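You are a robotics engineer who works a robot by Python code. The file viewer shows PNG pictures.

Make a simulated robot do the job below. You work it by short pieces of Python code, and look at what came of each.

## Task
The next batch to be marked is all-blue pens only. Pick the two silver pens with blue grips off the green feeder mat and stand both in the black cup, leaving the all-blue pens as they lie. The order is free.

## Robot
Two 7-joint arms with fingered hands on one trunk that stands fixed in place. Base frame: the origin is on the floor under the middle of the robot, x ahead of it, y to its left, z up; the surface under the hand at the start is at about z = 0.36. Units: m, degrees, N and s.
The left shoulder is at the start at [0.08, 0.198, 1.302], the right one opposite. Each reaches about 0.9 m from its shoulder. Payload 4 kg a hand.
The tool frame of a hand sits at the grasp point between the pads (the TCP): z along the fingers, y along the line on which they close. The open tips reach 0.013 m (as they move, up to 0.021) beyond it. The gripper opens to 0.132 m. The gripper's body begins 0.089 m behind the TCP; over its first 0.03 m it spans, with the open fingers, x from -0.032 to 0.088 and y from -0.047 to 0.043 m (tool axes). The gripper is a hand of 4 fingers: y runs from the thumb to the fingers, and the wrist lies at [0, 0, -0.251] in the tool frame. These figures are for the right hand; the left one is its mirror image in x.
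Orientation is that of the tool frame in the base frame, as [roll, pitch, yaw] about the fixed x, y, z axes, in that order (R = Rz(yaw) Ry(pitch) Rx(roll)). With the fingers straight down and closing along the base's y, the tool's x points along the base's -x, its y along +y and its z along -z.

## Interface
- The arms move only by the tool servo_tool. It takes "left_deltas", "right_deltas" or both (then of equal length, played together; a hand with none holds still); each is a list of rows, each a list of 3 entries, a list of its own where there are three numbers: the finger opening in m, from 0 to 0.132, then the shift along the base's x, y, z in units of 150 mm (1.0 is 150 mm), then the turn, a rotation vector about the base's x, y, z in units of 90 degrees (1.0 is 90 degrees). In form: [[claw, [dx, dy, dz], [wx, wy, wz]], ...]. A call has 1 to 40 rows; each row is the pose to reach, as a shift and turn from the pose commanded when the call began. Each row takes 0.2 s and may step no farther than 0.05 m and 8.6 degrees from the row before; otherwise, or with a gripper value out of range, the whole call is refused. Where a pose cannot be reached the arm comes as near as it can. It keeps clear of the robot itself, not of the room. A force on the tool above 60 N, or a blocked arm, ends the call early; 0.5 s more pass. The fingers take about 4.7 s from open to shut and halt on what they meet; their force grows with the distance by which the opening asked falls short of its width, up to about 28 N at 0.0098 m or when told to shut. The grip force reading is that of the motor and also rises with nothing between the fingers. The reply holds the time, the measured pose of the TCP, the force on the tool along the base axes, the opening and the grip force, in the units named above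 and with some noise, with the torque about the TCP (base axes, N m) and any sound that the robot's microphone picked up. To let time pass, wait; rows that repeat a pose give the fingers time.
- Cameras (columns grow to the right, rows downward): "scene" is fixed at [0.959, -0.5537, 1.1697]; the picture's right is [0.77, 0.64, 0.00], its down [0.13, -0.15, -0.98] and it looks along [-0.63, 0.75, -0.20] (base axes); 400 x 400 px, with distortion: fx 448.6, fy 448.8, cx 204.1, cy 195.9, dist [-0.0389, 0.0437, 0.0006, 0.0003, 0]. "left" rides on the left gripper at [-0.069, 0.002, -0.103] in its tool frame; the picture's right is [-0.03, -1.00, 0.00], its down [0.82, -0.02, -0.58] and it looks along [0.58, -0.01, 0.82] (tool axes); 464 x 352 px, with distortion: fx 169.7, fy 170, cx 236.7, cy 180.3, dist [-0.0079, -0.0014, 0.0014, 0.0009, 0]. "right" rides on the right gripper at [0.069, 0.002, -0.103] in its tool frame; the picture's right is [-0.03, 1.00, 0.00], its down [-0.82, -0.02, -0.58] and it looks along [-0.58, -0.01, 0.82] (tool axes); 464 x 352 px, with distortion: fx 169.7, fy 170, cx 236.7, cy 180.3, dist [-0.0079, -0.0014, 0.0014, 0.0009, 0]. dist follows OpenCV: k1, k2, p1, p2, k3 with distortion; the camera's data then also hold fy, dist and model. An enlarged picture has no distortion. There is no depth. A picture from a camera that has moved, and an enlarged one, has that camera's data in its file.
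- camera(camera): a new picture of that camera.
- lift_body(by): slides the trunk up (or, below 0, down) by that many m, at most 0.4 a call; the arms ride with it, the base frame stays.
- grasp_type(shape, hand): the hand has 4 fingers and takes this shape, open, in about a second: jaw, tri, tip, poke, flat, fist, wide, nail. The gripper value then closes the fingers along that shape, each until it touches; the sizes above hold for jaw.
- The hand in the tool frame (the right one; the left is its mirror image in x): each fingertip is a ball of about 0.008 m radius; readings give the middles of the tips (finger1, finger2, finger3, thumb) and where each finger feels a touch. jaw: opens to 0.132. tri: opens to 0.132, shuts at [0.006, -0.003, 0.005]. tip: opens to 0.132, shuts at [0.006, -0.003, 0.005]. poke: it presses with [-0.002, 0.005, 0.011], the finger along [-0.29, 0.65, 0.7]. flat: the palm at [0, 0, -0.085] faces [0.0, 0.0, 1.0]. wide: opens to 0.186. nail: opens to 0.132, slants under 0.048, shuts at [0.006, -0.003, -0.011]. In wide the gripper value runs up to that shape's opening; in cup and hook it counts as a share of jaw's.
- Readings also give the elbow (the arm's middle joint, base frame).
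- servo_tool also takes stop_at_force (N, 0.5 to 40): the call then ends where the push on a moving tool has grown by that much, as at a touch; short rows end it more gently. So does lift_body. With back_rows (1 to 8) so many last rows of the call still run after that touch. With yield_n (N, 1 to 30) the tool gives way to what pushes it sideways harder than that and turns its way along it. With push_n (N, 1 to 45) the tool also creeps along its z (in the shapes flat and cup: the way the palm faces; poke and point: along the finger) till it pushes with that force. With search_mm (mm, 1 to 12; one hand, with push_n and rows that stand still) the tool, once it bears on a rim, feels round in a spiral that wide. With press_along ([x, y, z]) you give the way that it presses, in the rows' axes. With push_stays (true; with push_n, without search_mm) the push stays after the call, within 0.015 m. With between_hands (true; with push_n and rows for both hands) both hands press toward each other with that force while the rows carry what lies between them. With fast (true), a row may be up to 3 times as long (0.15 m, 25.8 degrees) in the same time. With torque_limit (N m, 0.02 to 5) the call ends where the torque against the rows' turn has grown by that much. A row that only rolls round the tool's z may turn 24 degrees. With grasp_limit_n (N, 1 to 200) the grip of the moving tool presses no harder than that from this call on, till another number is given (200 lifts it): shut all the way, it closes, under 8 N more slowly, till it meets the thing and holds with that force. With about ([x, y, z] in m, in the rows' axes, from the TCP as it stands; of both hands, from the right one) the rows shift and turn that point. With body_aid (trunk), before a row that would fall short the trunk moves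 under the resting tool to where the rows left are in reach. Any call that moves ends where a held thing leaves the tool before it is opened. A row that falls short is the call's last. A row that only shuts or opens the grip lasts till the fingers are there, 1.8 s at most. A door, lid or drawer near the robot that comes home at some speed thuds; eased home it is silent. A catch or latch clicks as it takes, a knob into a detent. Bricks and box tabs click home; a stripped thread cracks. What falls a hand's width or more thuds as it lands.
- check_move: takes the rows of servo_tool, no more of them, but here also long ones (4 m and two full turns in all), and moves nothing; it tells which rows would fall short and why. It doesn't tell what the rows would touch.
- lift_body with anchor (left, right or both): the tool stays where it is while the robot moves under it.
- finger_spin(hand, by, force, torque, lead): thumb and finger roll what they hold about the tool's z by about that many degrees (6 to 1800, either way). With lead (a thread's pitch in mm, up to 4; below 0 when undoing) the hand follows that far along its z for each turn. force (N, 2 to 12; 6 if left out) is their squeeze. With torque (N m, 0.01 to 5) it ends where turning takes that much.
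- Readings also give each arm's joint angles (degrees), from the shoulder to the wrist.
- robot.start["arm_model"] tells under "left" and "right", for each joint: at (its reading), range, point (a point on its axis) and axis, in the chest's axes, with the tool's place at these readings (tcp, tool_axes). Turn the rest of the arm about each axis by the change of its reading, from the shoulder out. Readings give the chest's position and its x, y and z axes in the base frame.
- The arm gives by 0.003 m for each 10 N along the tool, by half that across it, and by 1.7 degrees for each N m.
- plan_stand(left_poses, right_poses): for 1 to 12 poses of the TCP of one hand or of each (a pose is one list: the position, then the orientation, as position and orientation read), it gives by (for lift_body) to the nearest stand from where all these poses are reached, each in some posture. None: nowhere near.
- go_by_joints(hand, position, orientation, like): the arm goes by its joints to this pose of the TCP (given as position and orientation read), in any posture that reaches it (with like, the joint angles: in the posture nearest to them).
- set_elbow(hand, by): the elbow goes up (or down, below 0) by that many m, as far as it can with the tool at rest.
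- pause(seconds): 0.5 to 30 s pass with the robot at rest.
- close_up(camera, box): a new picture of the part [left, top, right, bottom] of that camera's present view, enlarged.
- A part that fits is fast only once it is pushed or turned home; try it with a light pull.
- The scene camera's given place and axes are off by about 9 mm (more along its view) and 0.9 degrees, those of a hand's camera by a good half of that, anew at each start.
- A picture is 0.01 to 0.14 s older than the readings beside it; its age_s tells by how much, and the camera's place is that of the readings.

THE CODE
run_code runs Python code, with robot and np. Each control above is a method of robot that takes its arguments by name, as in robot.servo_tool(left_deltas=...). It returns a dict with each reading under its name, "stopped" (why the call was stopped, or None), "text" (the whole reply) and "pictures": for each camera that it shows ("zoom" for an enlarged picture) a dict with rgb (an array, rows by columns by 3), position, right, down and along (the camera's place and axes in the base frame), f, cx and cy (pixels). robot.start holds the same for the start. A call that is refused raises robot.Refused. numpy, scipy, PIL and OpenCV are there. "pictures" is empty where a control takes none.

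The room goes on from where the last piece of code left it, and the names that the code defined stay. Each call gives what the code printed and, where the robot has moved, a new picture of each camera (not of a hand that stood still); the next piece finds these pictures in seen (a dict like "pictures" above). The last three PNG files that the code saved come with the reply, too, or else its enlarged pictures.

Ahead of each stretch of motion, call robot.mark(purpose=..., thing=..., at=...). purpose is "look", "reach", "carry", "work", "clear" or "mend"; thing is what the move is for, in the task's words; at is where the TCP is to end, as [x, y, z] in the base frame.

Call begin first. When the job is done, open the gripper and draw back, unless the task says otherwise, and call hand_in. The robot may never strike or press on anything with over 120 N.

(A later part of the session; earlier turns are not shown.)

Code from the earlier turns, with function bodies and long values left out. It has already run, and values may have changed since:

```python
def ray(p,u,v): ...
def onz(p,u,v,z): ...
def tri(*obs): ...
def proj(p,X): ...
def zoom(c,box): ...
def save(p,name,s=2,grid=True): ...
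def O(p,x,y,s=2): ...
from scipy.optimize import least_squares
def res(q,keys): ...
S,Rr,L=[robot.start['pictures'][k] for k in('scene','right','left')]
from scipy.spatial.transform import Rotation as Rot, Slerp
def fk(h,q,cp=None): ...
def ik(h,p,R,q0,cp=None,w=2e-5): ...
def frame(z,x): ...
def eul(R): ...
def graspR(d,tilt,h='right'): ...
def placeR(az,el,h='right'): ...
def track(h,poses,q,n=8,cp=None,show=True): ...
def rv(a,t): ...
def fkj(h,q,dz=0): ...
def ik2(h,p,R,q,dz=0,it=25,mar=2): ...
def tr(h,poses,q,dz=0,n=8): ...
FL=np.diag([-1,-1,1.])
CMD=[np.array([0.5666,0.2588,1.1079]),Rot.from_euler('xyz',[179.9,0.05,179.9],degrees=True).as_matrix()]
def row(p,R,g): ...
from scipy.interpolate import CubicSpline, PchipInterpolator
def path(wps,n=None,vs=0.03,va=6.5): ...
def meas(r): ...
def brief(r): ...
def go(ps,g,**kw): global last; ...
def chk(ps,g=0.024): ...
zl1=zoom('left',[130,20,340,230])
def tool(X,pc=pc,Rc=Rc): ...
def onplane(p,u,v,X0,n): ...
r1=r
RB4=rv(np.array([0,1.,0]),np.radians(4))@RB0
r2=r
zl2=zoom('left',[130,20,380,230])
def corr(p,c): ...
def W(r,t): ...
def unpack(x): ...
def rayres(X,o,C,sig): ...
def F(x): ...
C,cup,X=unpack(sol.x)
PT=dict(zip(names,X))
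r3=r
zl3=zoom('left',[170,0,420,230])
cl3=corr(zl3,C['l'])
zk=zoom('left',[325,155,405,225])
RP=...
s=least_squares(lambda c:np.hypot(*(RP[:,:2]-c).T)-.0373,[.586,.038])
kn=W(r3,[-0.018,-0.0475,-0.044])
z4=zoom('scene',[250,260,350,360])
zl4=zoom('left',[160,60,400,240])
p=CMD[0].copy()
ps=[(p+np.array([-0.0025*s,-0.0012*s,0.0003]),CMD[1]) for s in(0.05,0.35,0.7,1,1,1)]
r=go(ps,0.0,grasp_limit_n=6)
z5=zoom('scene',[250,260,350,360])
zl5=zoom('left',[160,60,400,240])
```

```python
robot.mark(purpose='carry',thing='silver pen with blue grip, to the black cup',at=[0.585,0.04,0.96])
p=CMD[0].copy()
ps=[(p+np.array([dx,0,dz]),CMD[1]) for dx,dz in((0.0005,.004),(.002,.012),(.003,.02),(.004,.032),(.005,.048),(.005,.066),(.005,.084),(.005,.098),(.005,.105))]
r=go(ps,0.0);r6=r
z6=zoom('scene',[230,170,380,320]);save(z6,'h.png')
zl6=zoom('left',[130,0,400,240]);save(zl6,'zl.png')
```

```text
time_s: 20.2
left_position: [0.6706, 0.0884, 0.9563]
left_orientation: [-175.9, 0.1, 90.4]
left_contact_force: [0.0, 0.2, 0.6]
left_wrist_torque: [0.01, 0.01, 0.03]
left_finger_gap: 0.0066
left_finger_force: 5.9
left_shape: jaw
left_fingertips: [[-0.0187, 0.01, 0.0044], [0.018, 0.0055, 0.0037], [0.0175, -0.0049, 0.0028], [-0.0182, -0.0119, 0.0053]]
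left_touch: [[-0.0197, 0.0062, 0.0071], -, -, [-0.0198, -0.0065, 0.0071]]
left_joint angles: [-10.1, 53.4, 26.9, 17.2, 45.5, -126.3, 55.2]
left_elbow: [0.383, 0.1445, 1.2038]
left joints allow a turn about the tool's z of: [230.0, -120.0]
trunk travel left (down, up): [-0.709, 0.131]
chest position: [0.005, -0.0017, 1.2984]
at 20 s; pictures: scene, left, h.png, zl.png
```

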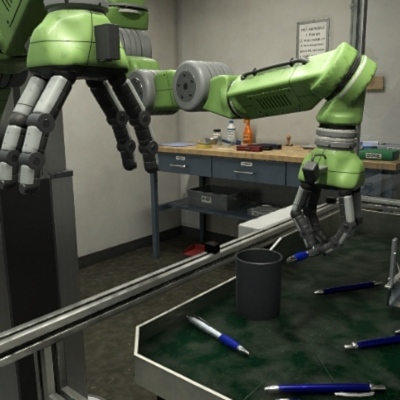

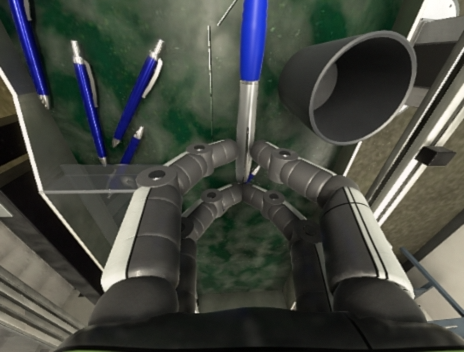

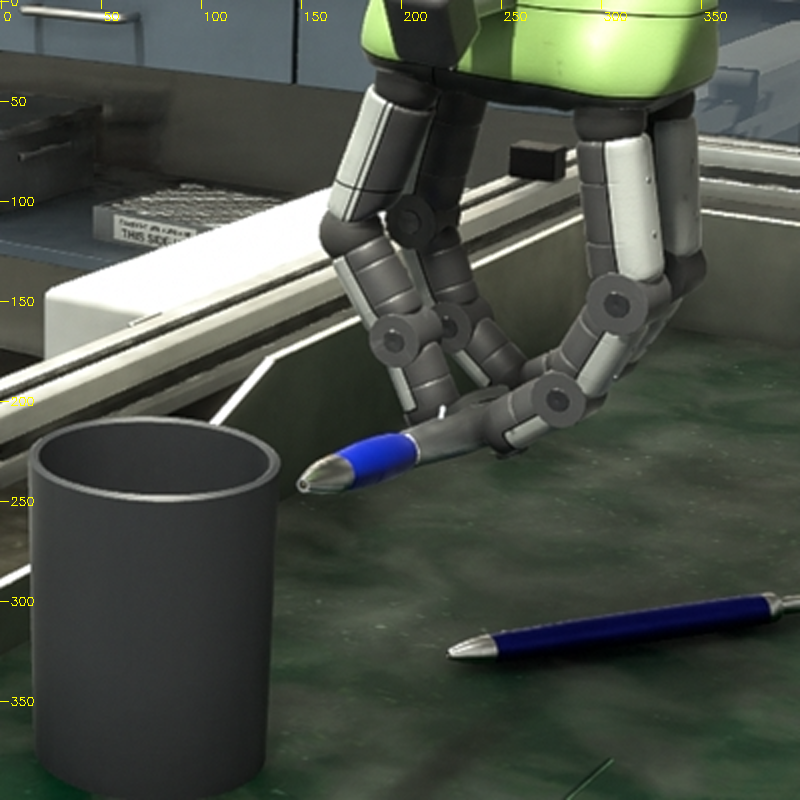

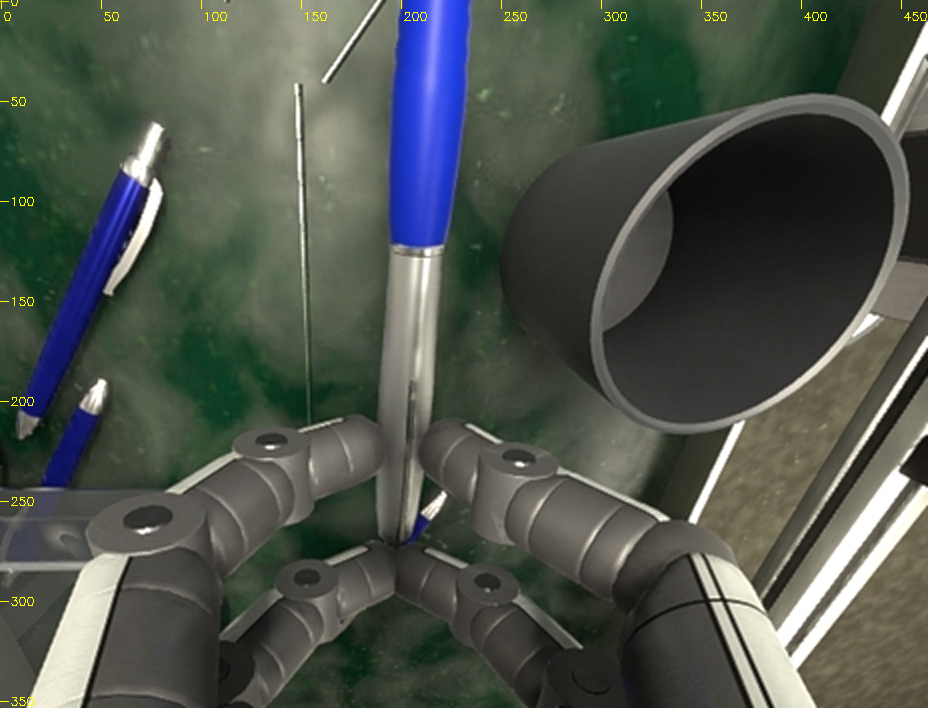

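```python
cz6,cl6=corr(z6,C['s']),corr(zl6,C['l']);p6,R6=meas(r6)
g2=tri(O(cz6,412,447),O(cl6,417,249));print(g2,tool(g2[0],p6,R6))
for xy in[(304,486),(412,447)]:print(tool(onplane(*O(cz6,*xy),p6,R6[:,1]),p6,R6))
for xy,zz in[((435,5),.004),((417,249),.006),((405,440),.009),((399,535),.011)]:print(tool(onplane(*O(cl6,*xy),p6+R6[:,2]*zz,R6[:,2]),p6,R6))
def fitcup(c,l):
    RP=np.array([onz(*O(c,*xy),cup[2]) for xy in l]);s=least_squares(lambda c:np.hypot(*(RP[:,:2]-c).T)-.0373,[.586,.038]);return s.x.round(4),np.abs(s.fun).max().round(4)
print(fitcup(cl6,[(590,320),(620,225),(700,138),(815,94),(885,125),(910,200),(870,315),(780,405),(685,435),(615,403)]))
# rail top
for a in[(30,322),(450,328),(800,332),(450,352),(800,358)]:print('rail',onz(*O(corr(L,C['l']),*a),0.892).round(3))
cc=np.array([0.5855,0.0385])
tipB=np.array([-0.115,0.0,0.002])
def pose_tip(tipw,R,tipT):return np.array(tipw)-R@tipT,R
q=np.array(r6['left_joint angles'])
for el in(15,20,25):
  for az in(-30,-15,0,15,30):
    R=placeR(az,el,'left')@FL;a=np.array([np.cos(np.radians(az)),np.sin(np.radians(az))])
    P1=pose_tip(np.r_[cc-0.005*a,0.95],R,tipB);P2=pose_tip(np.r_[cc-0.022*a,0.85],R,tipB)
    t=tr('left',[(CMD[0],CMD[1]),P1,P2],q)
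    print(el,az,None if t is None else (t[0].round(0).tolist(),round(t[2]),fkj('left',t[0][-1])[2][[3,5]].round(2).tolist()),P2[0].round(3),(P2[0]+R@[-.088,0,-.103]).round(3))
```

```text
(array([0.6717, 0.0291, 0.954 ]), [0.0017, 0.0017]) [-0.0593  0.0009  0.0023]
[-0.1152 -0.     -0.0015]
[-0.0532 -0.      0.0046]
[-0.0917 -0.0012  0.004 ]
[-0.0597 -0.001   0.006 ]
[-0.0189 -0.0012  0.009 ]
[ 0.011  -0.0014  0.011 ]
(array([0.5844, 0.0377]), np.float64(0.0011))
rail [0.451 0.745 0.892]
rail [0.457 0.286 0.892]
rail [ 0.465 -0.092  0.892]
rail [0.426 0.286 0.892]
rail [ 0.432 -0.111  0.892]
15 -30 ([[-9.0, -16.0, 35.0, 104.0, 43.0, -60.0, -97.0], [-8.0, -18.0, 24.0, 100.0, 48.0, -44.0, -115.0]], 180, [[0.08, 0.2, 0.98], [0.38, 0.16, 1.03]]) [0.591 0.036 0.962] [0.485 0.097 0.903]
15 -15 ([[-19.0, -20.0, 39.0, 103.0, 9.0, -55.0, -71.0], [-19.0, -23.0, 29.0, 99.0, 0.0, -35.0, -72.0]], 156, [[0.07, 0.2, 0.98], [0.36, 0.1, 1.03]]) [0.591 0.037 0.962] [0.473 0.069 0.903]
15 0 ([[-29.0, -18.0, 42.0, 98.0, -19.0, -63.0, -42.0], [-31.0, -20.0, 31.0, 94.0, -34.0, -49.0, -30.0]], 125, [[0.09, 0.19, 0.98], [0.35, 0.04, 1.03]]) [0.591 0.038 0.962] [0.469 0.038 0.903]
15 15 ([[-36.0, -13.0, 44.0, 88.0, -34.0, -78.0, -19.0], [-39.0, -15.0, 35.0, 83.0, -44.0, -70.0, -6.0]], 106, [[0.12, 0.17, 0.99], [0.36, -0.02, 1.03]]) [0.591 0.04  0.962] [0.473 0.008 0.903]
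15 30 ([[-41.0, -5.0, 46.0, 74.0, -39.0, -95.0, -1.0], [-43.0, -6.0, 37.0, 69.0, -45.0, -91.0, 12.0]], 99, [[0.15, 0.13, 1.01], [0.38, -0.08, 1.03]]) [0.591 0.041 0.962] [ 0.485 -0.02   0.903]
20 -30 ([[-10.0, -13.0, 37.0, 101.0, 41.0, -68.0, -91.0], [-9.0, -16.0, 26.0, 99.0, 43.0, -51.0, -106.0]], 170, [[0.1, 0.19, 0.98], [0.39, 0.15, 1.04]]) [0.599 0.031 0.959] [0.489 0.094 0.911]
20 -15 ([[-19.0, -16.0, 40.0, 101.0, 13.0, -64.0, -69.0], [-19.0, -20.0, 30.0, 98.0, 5.0, -45.0, -72.0]], 151, [[0.09, 0.19, 0.98], [0.37, 0.1, 1.04]]) [0.6   0.035 0.959] [0.478 0.067 0.911]
20 0 ([[-28.0, -15.0, 42.0, 96.0, -11.0, -70.0, -44.0], [-29.0, -18.0, 32.0, 93.0, -24.0, -55.0, -36.0]], 123, [[0.1, 0.19, 0.99], [0.36, 0.04, 1.04]]) [0.601 0.038 0.959] [0.474 0.038 0.911]
20 15 ([[-34.0, -10.0, 45.0, 87.0, -26.0, -83.0, -22.0], [-36.0, -13.0, 36.0, 83.0, -36.0, -73.0, -11.0]], 101, [[0.13, 0.16, 1.0], [0.37, -0.02, 1.04]]) [0.6   0.042 0.959] [0.478 0.01  0.911]
20 30 ([[-38.0, -3.0, 46.0, 75.0, -32.0, -98.0, -4.0], [-41.0, -5.0, 37.0, 70.0, -38.0, -92.0, 8.0]], 91, [[0.16, 0.13, 1.01], [0.39, -0.07, 1.04]]) [0.599 0.046 0.959] [ 0.489 -0.017  0.911]
25 -30 ([[-11.0, -9.0, 38.0, 98.0, 41.0, -76.0, -85.0], [-10.0, -14.0, 28.0, 97.0, 40.0, -59.0, -99.0]], 163, [[0.12, 0.19, 0.98], [0.41, 0.14, 1.06]]) [0.607 0.026 0.955] [0.494 0.091 0.919]
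25 -15 ([[-19.0, -12.0, 41.0, 98.0, 16.0, -73.0, -66.0], [-19.0, -16.0, 31.0, 97.0, 9.0, -54.0, -71.0]], 146, [[0.11, 0.19, 0.99], [0.39, 0.09, 1.06]]) [0.609 0.032 0.955] [0.483 0.066 0.919]
25 0 ([[-26.0, -11.0, 43.0, 94.0, -4.0, -77.0, -45.0], [-28.0, -15.0, 33.0, 92.0, -16.0, -61.0, -40.0]], 122, [[0.12, 0.18, 0.99], [0.38, 0.04, 1.06]]) [0.61  0.038 0.955] [0.48  0.038 0.919]
25 15 ([[-32.0, -7.0, 45.0, 86.0, -18.0, -88.0, -24.0], [-34.0, -11.0, 36.0, 83.0, -28.0, -76.0, -16.0]], 99, [[0.14, 0.16, 1.0], [0.39, -0.01, 1.06]]) [0.609 0.045 0.955] [0.483 0.011 0.919]
25 30 ([[-36.0, -0.0, 45.0, 75.0, -25.0, -101.0, -6.0], [-38.0, -3.0, 37.0, 71.0, -32.0, -93.0, 4.0]], 84, [[0.17, 0.13, 1.02], [0.41, -0.06, 1.06]]) [0.607 0.051 0.955] [ 0.494 -0.014  0.919]
at 20 s; pictures: none, as the robot has not moved
```

```python
tipB=np.array([-0.115,-0.001,0.0]);cc=np.array([0.585,0.038])
def ease(n,a=0.2):
    u=np.linspace(0,1,n+1)[1:];return np.clip(np.where(u<a,u*u/(2*a),np.where(u>1-a,1-a-(1-u)**2/(2*a),u-a/2))/(1-a),0,1)
def tippath(tipw,R,tipT,n,bump=0.0):
    t0=CMD[0]+CMD[1]@tipT;sl=Slerp([0,1],Rot.from_matrix([CMD[1],R]))
    return [pose_tip(t0*(1-s)+np.array(tipw)*s+[0,0,bump*4*s*(1-s)],sl(s).as_matrix(),tipT) for s in ease(n)]
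az=15;RPB=placeR(az,18,'left')@FL;aB=np.array([np.cos(np.radians(az)),np.sin(np.radians(az))])
print(np.degrees(Rot.from_matrix(RPB@CMD[1].T).magnitude()))
ps=tippath(np.r_[cc-0.008*aB,0.945],RPB,tipB,22,0.008)
t=robot.check_move(left_deltas=[row(p,R,0) for p,R in ps+[pose_tip(np.r_[cc-0.022*aB,0.85],RPB,tipB)]])['text'];print(t)
if t.startswith('every row'):
    robot.mark(purpose='carry',thing='silver pen with blue grip, to the black cup',at=[0.597,0.042,0.958])
    r=go(ps,0.0);r7=r
    z7=zoom('scene',[170,120,350,300]);save(z7,'h.png')
    zl7=zoom('left',[110,0,380,240]);save(zl7,'zl.png')
```

```text
102.30084702339255
every row is in reach
left fingertips at the last pose, as now bent (base frame): [[0.597, 0.031, 0.942], [0.605, 0.039, 0.977], [0.601, 0.049, 0.977], [0.591, 0.053, 0.942]]
time_s: 25.1
left_position: [0.6061, 0.0466, 1.0549]
left_orientation: [-179.9, -72.0, 14.8]
left_contact_force: [-0.5, -1.1, 0.3]
left_wrist_torque: [0.02, -0.02, -0.01]
left_finger_gap: 0.0066
left_finger_force: 6.0
left_shape: jaw
left_fingertips: [[-0.0187, 0.01, 0.0044], [0.018, 0.0055, 0.0037], [0.0175, -0.0049, 0.0028], [-0.0182, -0.0119, 0.0053]]
left_touch: [[-0.0194, 0.0057, 0.0074], -, -, [-0.0187, -0.0061, 0.0059]]
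left_joint angles: [-35.8, -11.5, 41.6, 90.8, -28.7, -81.7, -21.3]
left_elbow: [0.1472, 0.1484, 1.0091]
left joints allow a turn about the tool's z of: [150.0, -190.0]
trunk travel left (down, up): [-0.709, 0.131]
chest position: [0.0026, -0.0012, 1.2991]
at 25 s; pictures: scene, left, h.png, zl.png
```

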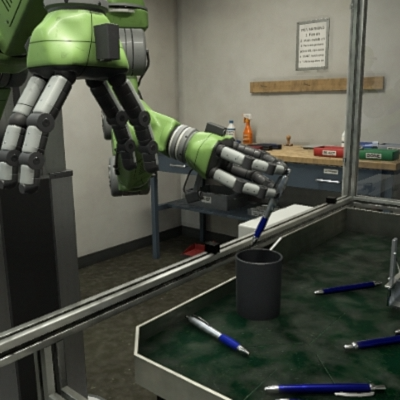

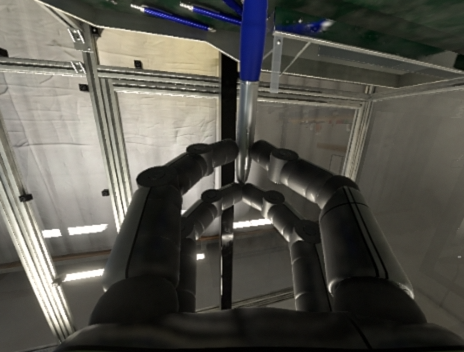

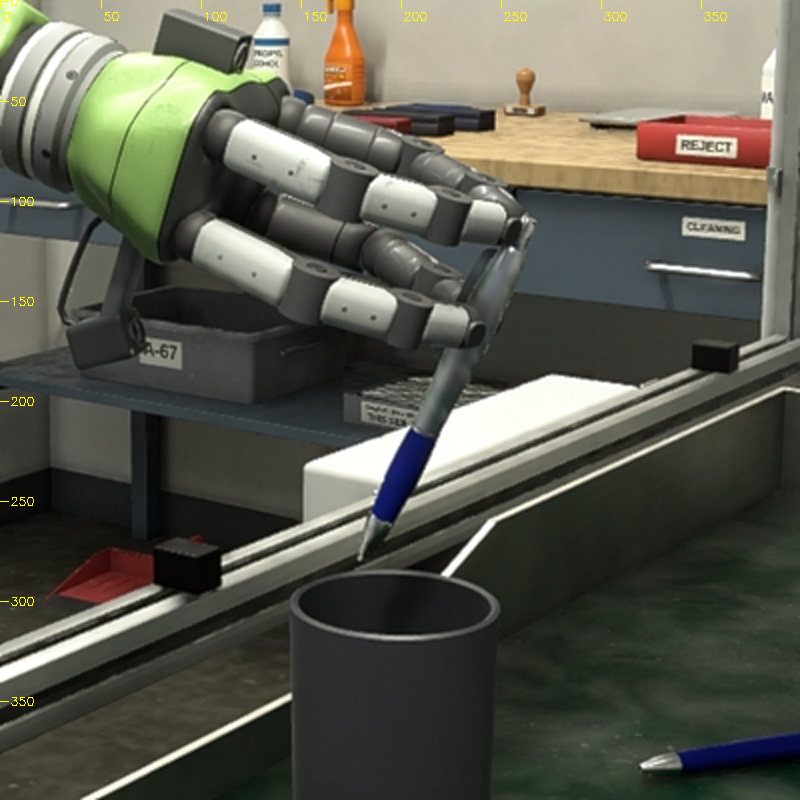

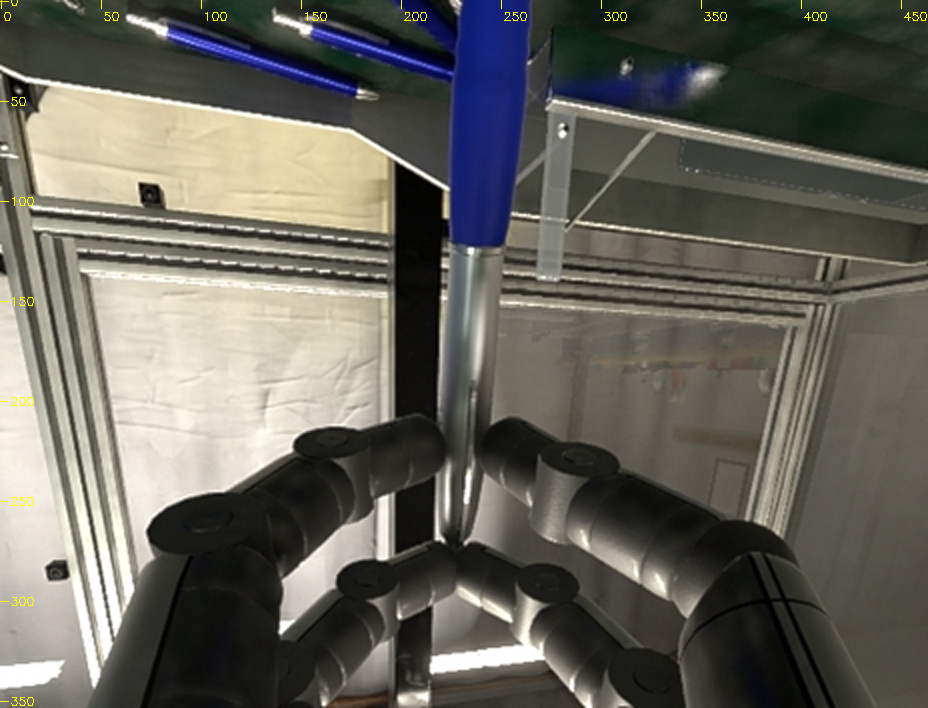

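```python
p7,R7=meas(r7);cz7=corr(z7,C['s'])
tw=onplane(*O(cz7,362,561),p7+R7[:,1]*-0.001,R7[:,1]);tipB=tool(tw,p7,R7);print(tw,tipB)
assert abs(tipB[2])<0.008 and abs(tipB[0]+.115)<.005
ps=tippath(np.r_[cc-0.023*aB,0.849],RPB,tipB,10)
print(ps[-1][0],[(ps[-1][0]+RPB@t).round(4) for t in r7['left_fingertips']])
r=go(ps,0.0);r8=r
z8=zoom('scene',[170,170,330,330]);save(z8,'h.png')
```

```text
[0.57082068 0.0383137  0.94236123] [-0.1182 -0.001   0.0003]
[0.59804815 0.04046097 0.96150759] [array([0.5991, 0.0304, 0.9424]), array([0.6082, 0.0375, 0.9775]), array([0.6046, 0.0473, 0.9773]), array([0.5944, 0.0518, 0.9426])]
time_s: 28.2
left_position: [0.5952, 0.0421, 0.9632]
left_orientation: [180.0, -72.0, 14.9]
left_contact_force: [-0.2, 0.2, 0.6]
left_wrist_torque: [0.01, 0.0, 0.0]
left_finger_gap: 0.0066
left_finger_force: 6.4
left_shape: jaw
left_fingertips: [[-0.0187, 0.01, 0.0044], [0.018, 0.0055, 0.0037], [0.0175, -0.0049, 0.0028], [-0.0182, -0.0119, 0.0053]]
left_touch: [[-0.0189, 0.0057, 0.0082], -, -, [-0.0191, -0.0049, 0.0061]]
left_joint angles: [-37.5, -13.3, 33.4, 86.5, -38.3, -73.0, -10.3]
left_elbow: [0.1195, 0.1646, 0.9897]
left joints allow a turn about the tool's z of: [170.0, -180.0]
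trunk travel left (down, up): [-0.709, 0.131]
chest position: [0.0027, -0.0014, 1.2991]
at 28 s; pictures: scene, left, h.png
```

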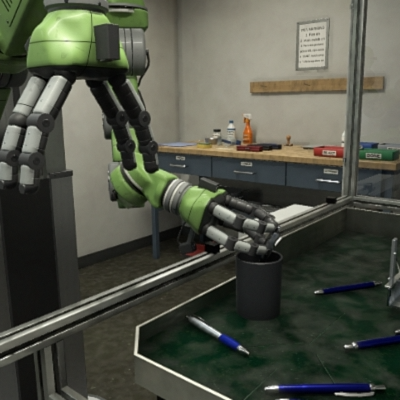

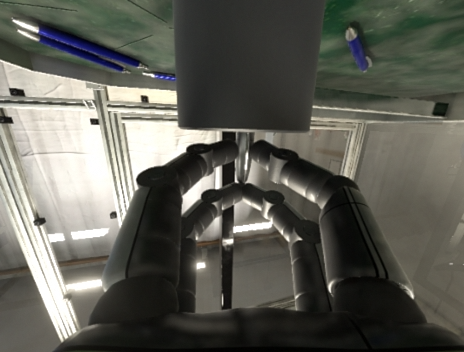

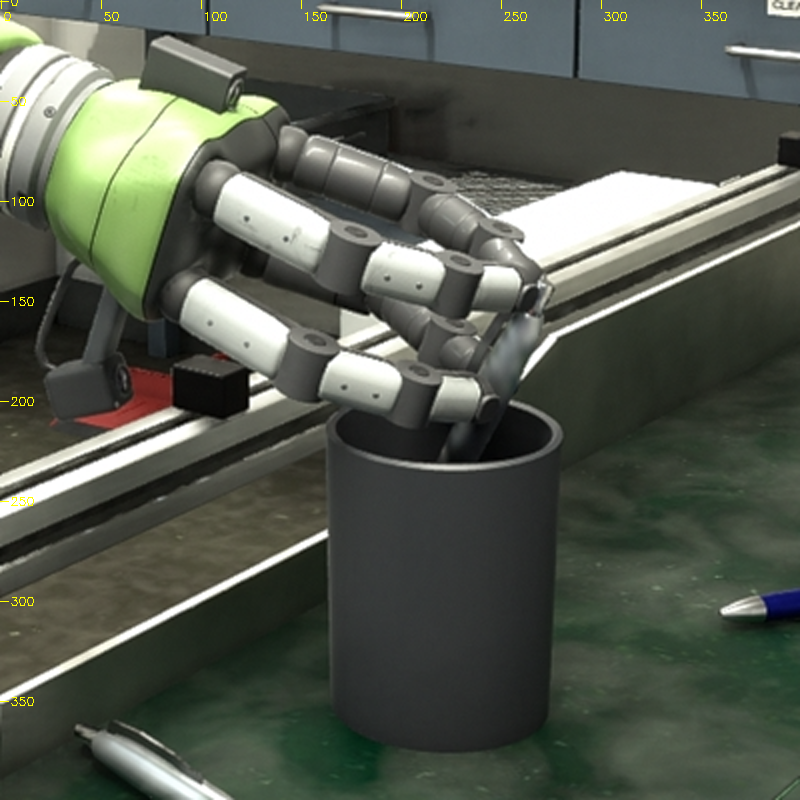

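```python
robot.mark(purpose='clear',thing='silver pen with blue grip in the black cup',at=[0.6,0.041,0.958])
p=CMD[0]+[0.003,0.0005,-0.004]
r=go([(p,RPB)]*6,[0,0,0,0.028,0.028,0.028]);r9=r
z9=zoom('scene',[170,170,330,330]);save(z9,'h.png')
```

```text
time_s: 30.5
left_position: [0.5998, 0.0426, 0.9588]
left_orientation: [180.0, -72.0, 14.9]
left_contact_force: [0.5, 0.2, 0.4]
left_mean force: [0.12, -0.2, -0.01]
left_wrist_torque: [0.0, -0.02, 0.0]
left_finger_gap: 0.0278
left_finger_force: 0.2
left_shape: jaw
left_fingertips: [[-0.0175, 0.0218, 0.0052], [0.0182, 0.0222, 0.0052], [0.0183, -0.0203, 0.0048], [-0.0182, -0.0222, 0.0052]]
left_joint angles: [-37.2, -12.8, 32.8, 85.6, -38.8, -72.1, -9.9]
left_elbow: [0.1225, 0.1639, 0.992]
left joints allow a turn about the tool's z of: [170.0, -180.0]
trunk travel left (down, up): [-0.709, 0.131]
chest position: [0.0027, -0.0014, 1.2991]
at 31 s; pictures: scene, left, h.png
```

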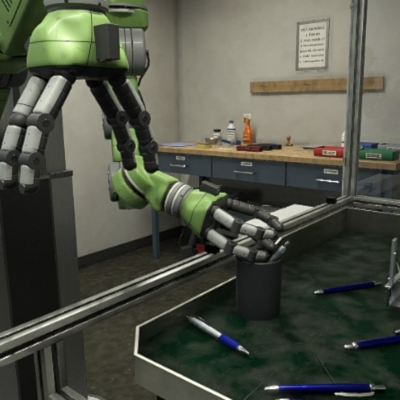

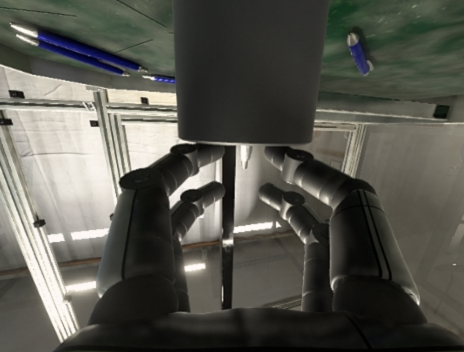

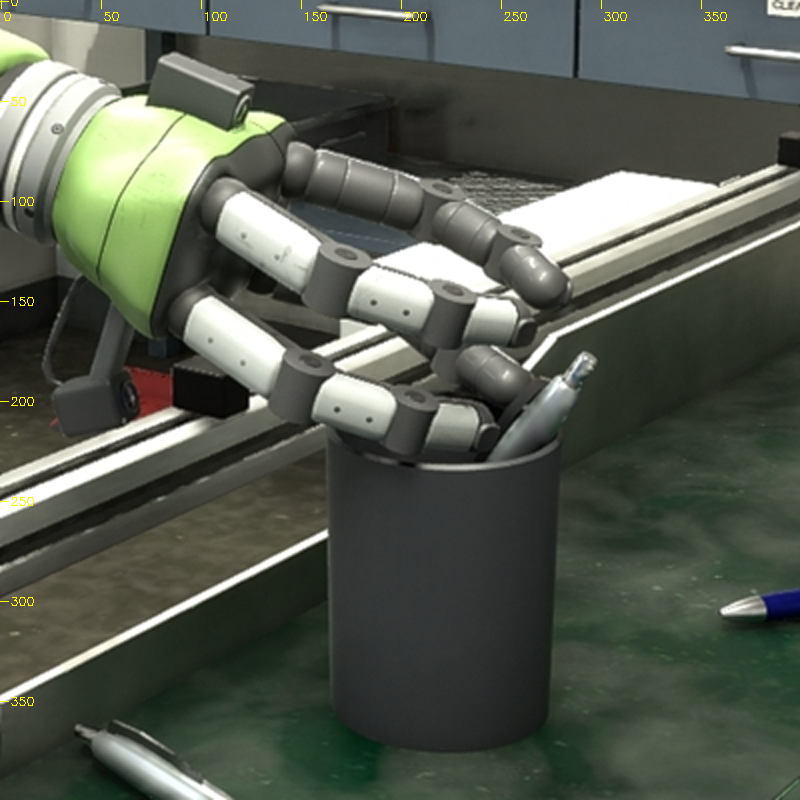

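```python
dA=PT['A_tip']-PT['A_end'];dA[2]=0;dA/=np.linalg.norm(dA)
gA=PT['A_end']+dA*0.037;gA[2]=0.85;print(gA,dA)
q=np.array(r9['left_joint angles'])
latB=np.array([-aB[1],aB[0]])
pend=RPB[:,0]
up1=(CMD[0]+[-0.012,-0.004,0.04],RPB)
for flip in(0,1):
    F_=FL if flip else np.eye(3)
    RG=graspR(dA,0,'left')@F_;tipA=np.array([-0.104 if flip else 0.104,0,0.008])
    pre=[up1,(gA+[0,0,.13],RG),(gA,RG),(gA+[0,0,.11],RG)]
    t=tr('left',[(CMD[0],CMD[1])]+pre,q,n=12)
    print(flip,None if t is None else (t[0].round(0).tolist(),round(t[2])))
    if t is None:continue
    for sp in(-15,0,15,30,45,60):
        R=rv(pend,np.radians(sp))@RPB@FL@F_
        P1=pose_tip(np.r_[cc-0.012*aB-0.016*latB,0.95],R,tipA);P2=pose_tip(np.r_[cc-0.02*aB-0.016*latB,0.86],R,tipA)
        t2=tr('left',[pre[-1],P1,P2],t[0][-1],n=12)
        print('  ',sp,None if t2 is None else (t2[0].round(0).tolist(),round(t2[2]),fkj('left',t2[0][0])[2][[3,5]].round(2).tolist()))
        print('      ',robot.check_move(left_deltas=[row(p,R_,0.028) for p,R_ in pre+[P1,P2]])['text'].split('left fingertips')[0])
```

```text
[ 0.55054182 -0.0662414   0.85      ] [ 0.97896327 -0.20403656  0.        ]
0 ([[-39.0, -14.0, 36.0, 89.0, -35.0, -78.0, -13.0], [-29.0, 25.0, 54.0, 32.0, 58.0, -145.0, -14.0], [-29.0, 25.0, 33.0, 41.0, 42.0, -122.0, -30.0], [-29.0, 24.0, 51.0, 35.0, 56.0, -143.0, -17.0]], 149)
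   -15 None
       left hand would fall short: row 5, 6 (row 5: joint 3, 7 at its end (1 is at the shoulder); short by 0.017 m and 21.0 degrees; another posture of the arm reaches the last pose; with body_aid the robot looks for a place from which the rows are in reach)

   0 None
       left hand would fall short: row 5, 6 (row 5: joint 3, 7 at its end (1 is at the shoulder); short by 0.009 m and 8.0 degrees; another posture of the arm reaches the last pose; with body_aid the robot looks for a place from which the rows are in reach)

   15 ([[-43.0, -16.0, 87.0, 27.0, -43.0, -92.0, -170.0], [-44.0, -14.0, 76.0, 23.0, -47.0, -88.0, -160.0]], 233, [[0.17, 0.11, 1.12], [0.4, -0.1, 1.13]])
       every row is in reach

   30 ([[-45.0, 24.0, 14.0, 73.0, -36.0, -119.0, -170.0], [-45.0, 24.0, 8.0, 66.0, -37.0, -115.0, -158.0]], 171, [[0.22, 0.06, 1.04], [0.44, -0.15, 1.12]])
       every row is in reach

   45 None
       left hand would fall short: row 5, 6 (row 5: the arm would meet the other arm; short by 0.079 m and 81.0 degrees; another posture of the arm reaches the last pose; with body_aid the robot looks for a place from which the rows are in reach)

   60 None
       left hand would fall short: row 5, 6 (row 5: joint 7 at its end (1 is at the shoulder); short by 0.027 m and 49.0 degrees; no clear posture reaches the last pose from here; it does with the tool turned by [-9.0, -2.0, -29.0] degrees about the base axes; with body_aid the robot looks for a place from which the rows are in reach)

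1 ([[-39.0, -14.0, 36.0, 89.0, -35.0, -78.0, -13.0], [-29.0, 24.0, 58.0, 28.0, 56.0, -142.0, 163.0], [-29.0, 24.0, 38.0, 36.0, 41.0, -120.0, 149.0], [-29.0, 23.0, 54.0, 31.0, 54.0, -140.0, 161.0]], 224)
   -15 ([[-31.0, -17.0, 38.0, 100.0, -17.0, -67.0, -36.0], [-32.0, -17.0, 29.0, 95.0, -29.0, -53.0, -28.0]], 211, [[0.12, 0.17, 1.0], [0.36, 0.03, 1.13]])
       every row is in reach

   0 ([[-39.0, -6.0, 34.0, 93.0, -30.0, -85.0, -19.0], [-40.0, -8.0, 26.0, 88.0, -39.0, -76.0, -8.0]], 190, [[0.15, 0.14, 1.0], [0.37, -0.04, 1.13]])
       every row is in reach

   15 ([[-43.0, 8.0, 26.0, 84.0, -35.0, -102.0, -5.0], [-44.0, 6.0, 19.0, 78.0, -40.0, -96.0, 6.0]], 178, [[0.19, 0.1, 1.02], [0.4, -0.1, 1.13]])
       every row is in reach

   30 ([[-45.0, 25.0, 13.0, 74.0, -36.0, -119.0, 10.0], [-45.0, 24.0, 7.0, 66.0, -37.0, -115.0, 22.0]], 170, [[0.22, 0.06, 1.04], [0.44, -0.15, 1.12]])
       left hand would fall short: row 5, 6 (row 5: the arm would meet the other arm; short by 0.074 m and 76.0 degrees; another posture of the arm reaches the last pose; with body_aid the robot looks for a place from which the rows are in reach)

   45 None
       left hand would fall short: row 5, 6 (row 5: the arm would meet the other arm; short by 0.076 m and 76.0 degrees; another posture of the arm reaches the last pose; with body_aid the robot looks for a place from which the rows are in reach)

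   60 None
       left hand would fall short: row 5, 6 (row 5: the arm would meet the other arm; short by 0.075 m and 72.0 degrees; no clear posture reaches the last pose from here; it does with the tool turned by [-9.0, -2.0, -29.0] degrees about the base axes; with body_aid the robot looks for a place from which the rows are in reach)
at 31 s; pictures: scene
```

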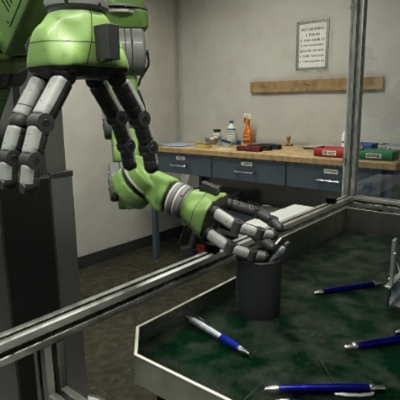

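```python
def handS(gap=0.028):
    Sx=[]
    for sx in(-.018,.018):
        for sy in(-1,1):
            ch=np.array([[gap/2+.008,.005,.008],[gap/2+.022,-.012,.009],[.0485,-.043,.0105],[.027,-.086,.011]])
            for i in range(3):
                for s in(0,.33,.66):
                    c=ch[i]*(1-s)+ch[i+1]*s;Sx.append([sx,sy*c[0],c[1],c[2]])
            Sx.append([sx,sy*.03,-.104,.019])
    Sx+=[[-.072,0,-.108,.02],[-.07,0,-.128,.01],[.035,0,-.115,.016],[0,0,-.125,.038],[0,0,-.17,.04],[0,0,-.21,.05],[0,0,-.25,.06]]
    return np.array(Sx)
rp=np.array(robot.start['right_position']);RH=handS(0.132);RHw=rp+RH[:,:3]*[1,1,-1]
def clear(ps,gap=0.028,tipT=None):
    H=handS(gap);out={}
    if tipT is not None:H=np.r_[H,[[*(tipT*s),.005] for s in np.linspace(.3,1,8)]]
    for i,(p,R) in enumerate(ps):
        X=p+H[:,:3]@R.T;rr=H[:,3]
        d=dict(cup=np.hypot(np.maximum(np.hypot(*(X[:,:2]-cc).T)-.0373,0),np.maximum(X[:,2]-.929,0))-rr,
          penB=np.min([np.linalg.norm(X-b,axis=1) for b in np.linspace([.612,.046,.93],[.634,.052,.96],4)],0)-rr-.007,
          rail=np.hypot(np.maximum(np.abs(X[:,0]-.445)-.02,0),np.maximum(X[:,2]-.895,0))-rr,
          right=(np.linalg.norm(X[:,None]-RHw[None],axis=2)-RH[:,3]).min(1)-rr)
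        for k,v in d.items():out.setdefault(k,[]).append(int(v.min()*1000))
    for k,v in out.items():print(k,v)
RA=graspR(dA,0,'left')@FL
print(np.degrees(Rot.from_matrix(RA@CMD[1].T).magnitude()))
n=32;u=np.linspace(0,1,n+1)[1:]
PP=PchipInterpolator([0,.05,.2,.45,.75,.95,1],np.array([CMD[0],CMD[0]+[-.002,0,.008],CMD[0]+[-.012,-.006,.05],[.568,-.02,1.015],[.553,-.06,.975],[gA[0],gA[1],.908],[gA[0],gA[1],.903]]))(u)
sl=Slerp([0,1],Rot.from_matrix([CMD[1],RA]));sr=np.r_[0,0,ease(28,.15),1,1]
ps=list(zip(PP,sl(sr).as_matrix()))
clear(ps);chk(ps,0.028)
```

```text
158.40910277794706
cup [6, 12, 22, 32, 42, 48, 49, 49, 50, 51, 51, 53, 56, 60, 65, 69, 72, 76, 76, 75, 70, 64, 59, 55, 50, 44, 37, 29, 24, 20, 19, 18]
penB [12, 17, 22, 30, 37, 43, 46, 51, 56, 62, 69, 77, 86, 89, 91, 92, 94, 95, 96, 96, 96, 96, 95, 94, 88, 82, 76, 70, 65, 62, 61, 60]
rail [15, 20, 29, 40, 52, 62, 69, 76, 85, 94, 103, 107, 108, 110, 112, 112, 112, 111, 110, 106, 101, 96, 90, 86, 80, 73, 67, 61, 57, 56, 55, 54]
right [181, 178, 172, 165, 156, 148, 137, 122, 106, 90, 75, 62, 50, 40, 32, 24, 19, 12, 8, 8, 11, 19, 28, 34, 41, 48, 54, 58, 60, 59, 57, 57]
every row is in reach
left fingertips at the last pose, as now bent (base frame): [[0.569, -0.047, 0.9], [0.534, -0.04, 0.9], [0.525, -0.082, 0.9], [0.56, -0.09, 0.9]]
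at 31 s; pictures: scene
```

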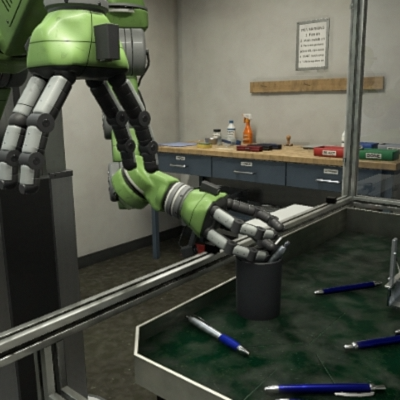

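```python
def AE(az,el):
    return rv(np.array([0,0,1.]),np.radians(az))@rv(np.array([0,1.,0]),np.radians(el))@placeR(0,0,'left')@FL
azA=np.degrees(np.arctan2(-dA[1],-dA[0]));print(azA,np.abs(AE(azA,90)-RA).max(),np.abs(AE(15,18)-RPB).max())
def arc(az0,el0,s):
    t=np.linspace(0,1,200);A=az0+(azA-az0)*t;E=90-(90-el0)*(1-t)**2.2
    l=np.r_[0,np.cumsum(np.hypot(np.diff(A),np.diff(E)))];l/=l[-1]
    return [AE(np.interp(x,l,A),np.interp(x,l,E)) for x in s]
ps=list(zip(PP,arc(15,18,sr)))
print(max(np.degrees(Rot.from_matrix(b[1]@a[1].T).magnitude()) for a,b in zip(ps,ps[1:])))
clear(ps);chk(ps,0.028)
print(tr('left',[(CMD[0],CMD[1])]+ps,q,n=1)[0][::3].round(0))
```

```text
168.2268940256155 1.6653345369377348e-16 1.1102230246251565e-16
7.33120610900139
cup [6, 12, 22, 33, 43, 51, 53, 55, 57, 59, 61, 64, 69, 74, 77, 78, 75, 71, 67, 63, 59, 55, 51, 49, 45, 40, 35, 29, 24, 20, 19, 18]
penB [12, 17, 22, 31, 39, 45, 49, 54, 60, 63, 66, 70, 73, 76, 78, 80, 82, 84, 85, 85, 85, 85, 85, 85, 83, 80, 74, 69, 64, 62, 61, 60]
rail [15, 20, 30, 45, 61, 78, 92, 105, 117, 126, 126, 126, 125, 125, 124, 124, 122, 120, 118, 112, 105, 99, 93, 88, 82, 74, 67, 61, 57, 56, 55, 54]
right [181, 178, 172, 163, 152, 137, 118, 100, 83, 70, 61, 54, 48, 45, 37, 33, 32, 32, 32, 34, 39, 45, 52, 61, 71, 73, 69, 65, 62, 59, 57, 57]
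every row is in reach
left fingertips at the last pose, as now bent (base frame): [[0.569, -0.047, 0.9], [0.534, -0.04, 0.9], [0.525, -0.082, 0.9], [0.56, -0.09, 0.9]]
[[ -37.  -12.   33.   85.  -39.  -72.  -10.]
 [ -38.  -11.   36.   86.  -33.  -81.  -11.]
 [ -40.   -0.   41.   77.  -17. -110.    1.]
 [ -39.   15.   43.   60.    7. -138.   30.]
 [ -36.   27.   49.   37.   33. -155.   64.]
 [ -33.   35.   53.   19.   46. -154.   85.]
 [ -30.   35.   57.   13.   51. -147.  101.]
 [ -29.   30.   62.   13.   51. -139.  117.]
 [ -29.   24.   65.   13.   48. -131.  134.]
 [ -29.   22.   64.   14.   43. -123.  147.]
 [ -29.   21.   61.   15.   41. -119.  148.]]
at 31 s; pictures: scene
```

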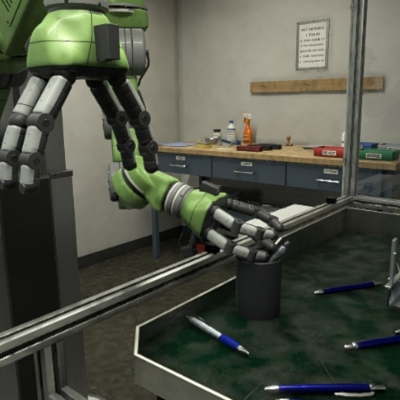

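```python
PP=PchipInterpolator([0,.05,.2,.45,.75,.95,1],np.array([CMD[0],CMD[0]+[-.002,0,.008],CMD[0]+[-.010,-.002,.05],[.572,.005,1.013],[.554,-.055,.975],[gA[0],gA[1],.905],[gA[0],gA[1],.897]]))(u)
ps=list(zip(PP,arc(15,18,sr)));clear(ps)
robot.mark(purpose='reach',thing='second silver pen with blue grip',at=[float(x) for x in gA])
r=go(ps,0.028);r10=r
z10=zoom('scene',[150,210,320,380]);save(z10,'h.png')
zl10=zoom('left',[100,0,400,250]);save(zl10,'zl.png')
cl10=corr(zl10,C['l'])
for k in('A_g1','A_g2','A_end'):print(k,proj(cl10,PT[k])*2)
```

```text
cup [6, 12, 22, 33, 44, 51, 53, 55, 56, 58, 59, 61, 62, 64, 66, 67, 67, 67, 63, 58, 54, 51, 48, 45, 42, 38, 33, 28, 23, 19, 17, 15]
penB [13, 17, 22, 30, 37, 42, 45, 48, 52, 54, 55, 56, 58, 59, 61, 63, 65, 68, 72, 74, 76, 78, 80, 81, 81, 77, 72, 68, 64, 61, 60, 59]
rail [15, 20, 30, 45, 62, 78, 92, 104, 117, 127, 127, 127, 126, 125, 125, 124, 123, 121, 118, 112, 106, 100, 94, 89, 82, 75, 67, 61, 57, 55, 54, 53]
right [181, 178, 172, 163, 154, 139, 120, 103, 88, 77, 72, 70, 69, 67, 61, 56, 53, 50, 48, 48, 50, 53, 58, 65, 74, 76, 70, 66, 62, 58, 56, 55]
time_s: 37.3
left_position: [0.5471, -0.0671, 0.8985]
left_orientation: [-179.8, 0.0, 168.4]
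left_contact_force: [-0.5, -0.4, 0.1]
left_wrist_torque: [-0.01, 0.0, 0.0]
left_finger_gap: 0.0278
left_finger_force: 0.2
left_shape: jaw
left_fingertips: [[-0.0175, 0.0218, 0.0052], [0.0182, 0.0222, 0.0052], [0.0177, -0.021, 0.0055], [-0.0182, -0.0222, 0.0052]]
left_joint angles: [-29.5, 19.3, 66.2, 9.6, 39.1, -116.5, 146.8]
left_elbow: [0.2775, 0.0843, 1.1589]
left joints allow a turn about the tool's z of: [340.0, -20.0]
trunk travel left (down, up): [-0.709, 0.131]
chest position: [0.0051, -0.0011, 1.2957]
A_g1 [452.65639362  98.28485438]
A_g2 [442.31077715 262.15531889]
A_end [431.77080646 497.06451205]
at 37 s; pictures: scene, left, h.png, zl.png
```

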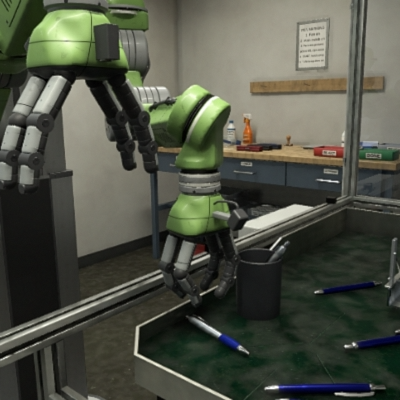

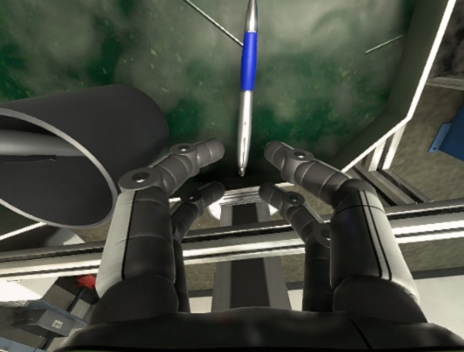

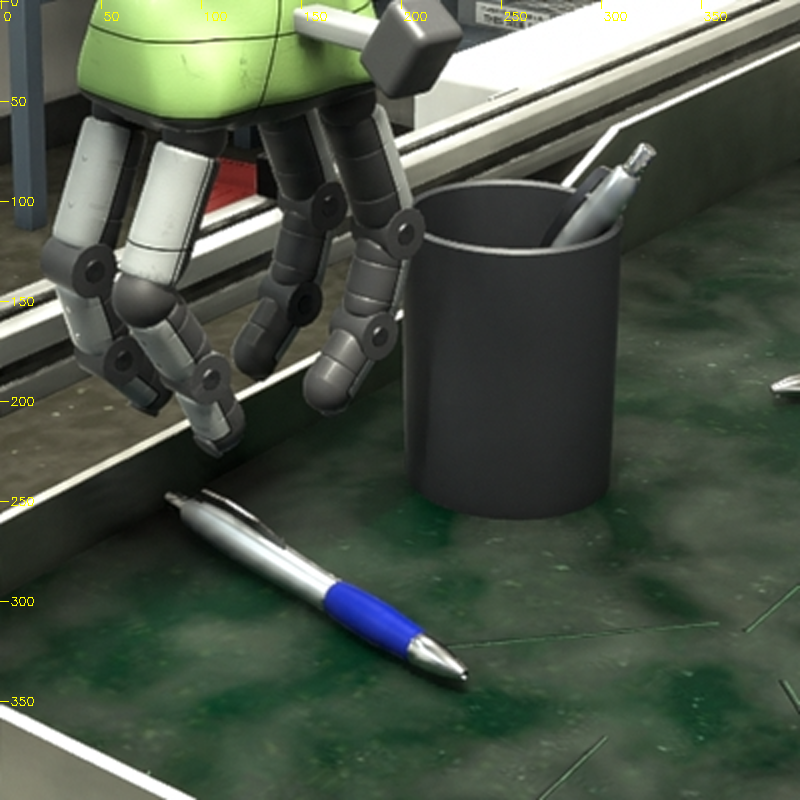

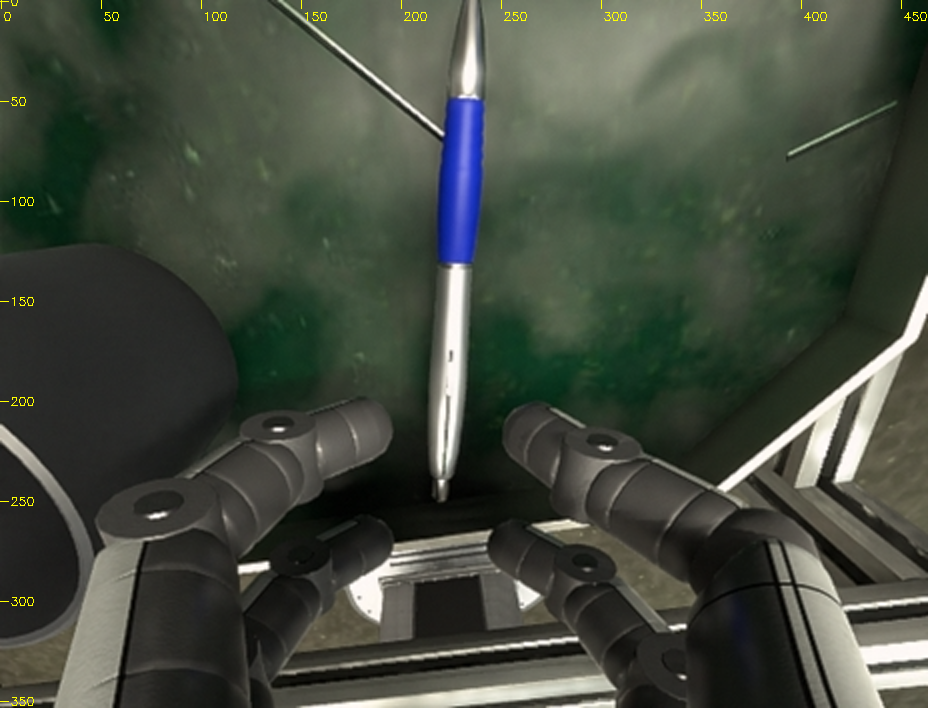

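```python
p10,R10=meas(r10)
print(tool(zl10['position'],p10,R10))
ct=np.array([-0.0677,0.0038,-0.102])
pv=zl10['position']-R10@ct;print(pv,p10,CMD[0])
for t in r10['left_fingertips']:print((proj(cl10,pv+R10@t)*2).round(0))
for xy in[(466,98),(455,264),(448,380),(442,477),(441,501)]:
    Xw=onz(*O(cl10,*xy),.842);print(xy,Xw.round(4),tool(Xw,pv,R10))
for xy in[(400,549),(480,537),(570,523),(910,338)]:
    Xw=onz(*O(cl10,*xy),.858);print('wall',Xw.round(4))
for xy in[(363,427),(533,432),(367,540),(513,544)]:print('tip',tool(onplane(*O(cl10,*xy),pv+R10[:,2]*.0052,R10[:,2]),pv,R10))
```

```text
[-0.0706  0.0041 -0.102 ]
[ 0.55004707 -0.06735816  0.89851389] [ 0.5471 -0.0671  0.8985] [ 0.55054182 -0.0662414   0.897     ]
[359. 430.]
[364. 542.]
[512. 544.]
[537. 433.]
(466, 98) [ 0.6333 -0.087   0.842 ] [-0.0855 -0.0023  0.0565]
(455, 264) [ 0.5968 -0.0792  0.842 ] [-0.0482 -0.002   0.0565]
(448, 380) [ 0.5621 -0.072   0.842 ] [-0.0128 -0.0019  0.0565]
(442, 477) [ 0.5243 -0.0641  0.842 ] [ 0.0259 -0.0018  0.0565]
(441, 501) [ 0.5132 -0.062   0.842 ] [ 0.0372 -0.002   0.0565]
wall [ 0.5042 -0.0441  0.858 ]
wall [ 0.5049 -0.0755  0.858 ]
wall [ 0.5059 -0.1095  0.858 ]
wall [ 0.5575 -0.207   0.858 ]
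tip [-0.0184  0.0209  0.0052]
tip [-0.0186 -0.0211  0.0052]
tip [0.0172 0.0214 0.0052]
tip [ 0.0171 -0.0211  0.0052]
at 37 s; pictures: none, as the robot has not moved
```

```python
g=CMD[0]+RA@np.array([0.001,-0.002,0])
ps=[(np.array([g[0],g[1],zz]),RA) for zz in(0.885,0.872,0.862,0.856,0.853,0.8515,0.850,0.8488,0.8476,0.8464,0.8452)]
r=go(ps,0.028,stop_at_force=2.0);r11=r
z11=zoom('scene',[165,280,265,380]);save(z11,'h.png')
zl11=zoom('left',[140,60,360,240]);save(zl11,'zl.png')
```

```text
time_s: 40.8
left_position: [0.5458, -0.0669, 0.8495]
left_orientation: [-179.9, 0.0, 168.4]
left_contact_force: [-0.2, 0.7, -0.4]
left_wrist_torque: [-0.01, 0.01, 0.0]
left_finger_gap: 0.0278
left_finger_force: 0.1
left_shape: jaw
left_fingertips: [[-0.0175, 0.0218, 0.0052], [0.0182, 0.0222, 0.0052], [0.0177, -0.021, 0.0055], [-0.0182, -0.0222, 0.0052]]
left_joint angles: [-29.6, 19.1, 59.5, 11.9, 35.6, -109.8, 143.5]
left_elbow: [0.2753, 0.0849, 1.1392]
left joints allow a turn about the tool's z of: [330.0, -30.0]
trunk travel left (down, up): [-0.703, 0.137]
chest position: [0.0039, -0.0019, 1.2929]
stopped in row 11 (left hand): the force on the tool changed by as much as was asked; the commanded pose now lies on the row's line, as far along as the tool got
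at 41 s; pictures: scene, left, h.png, zl.png
```

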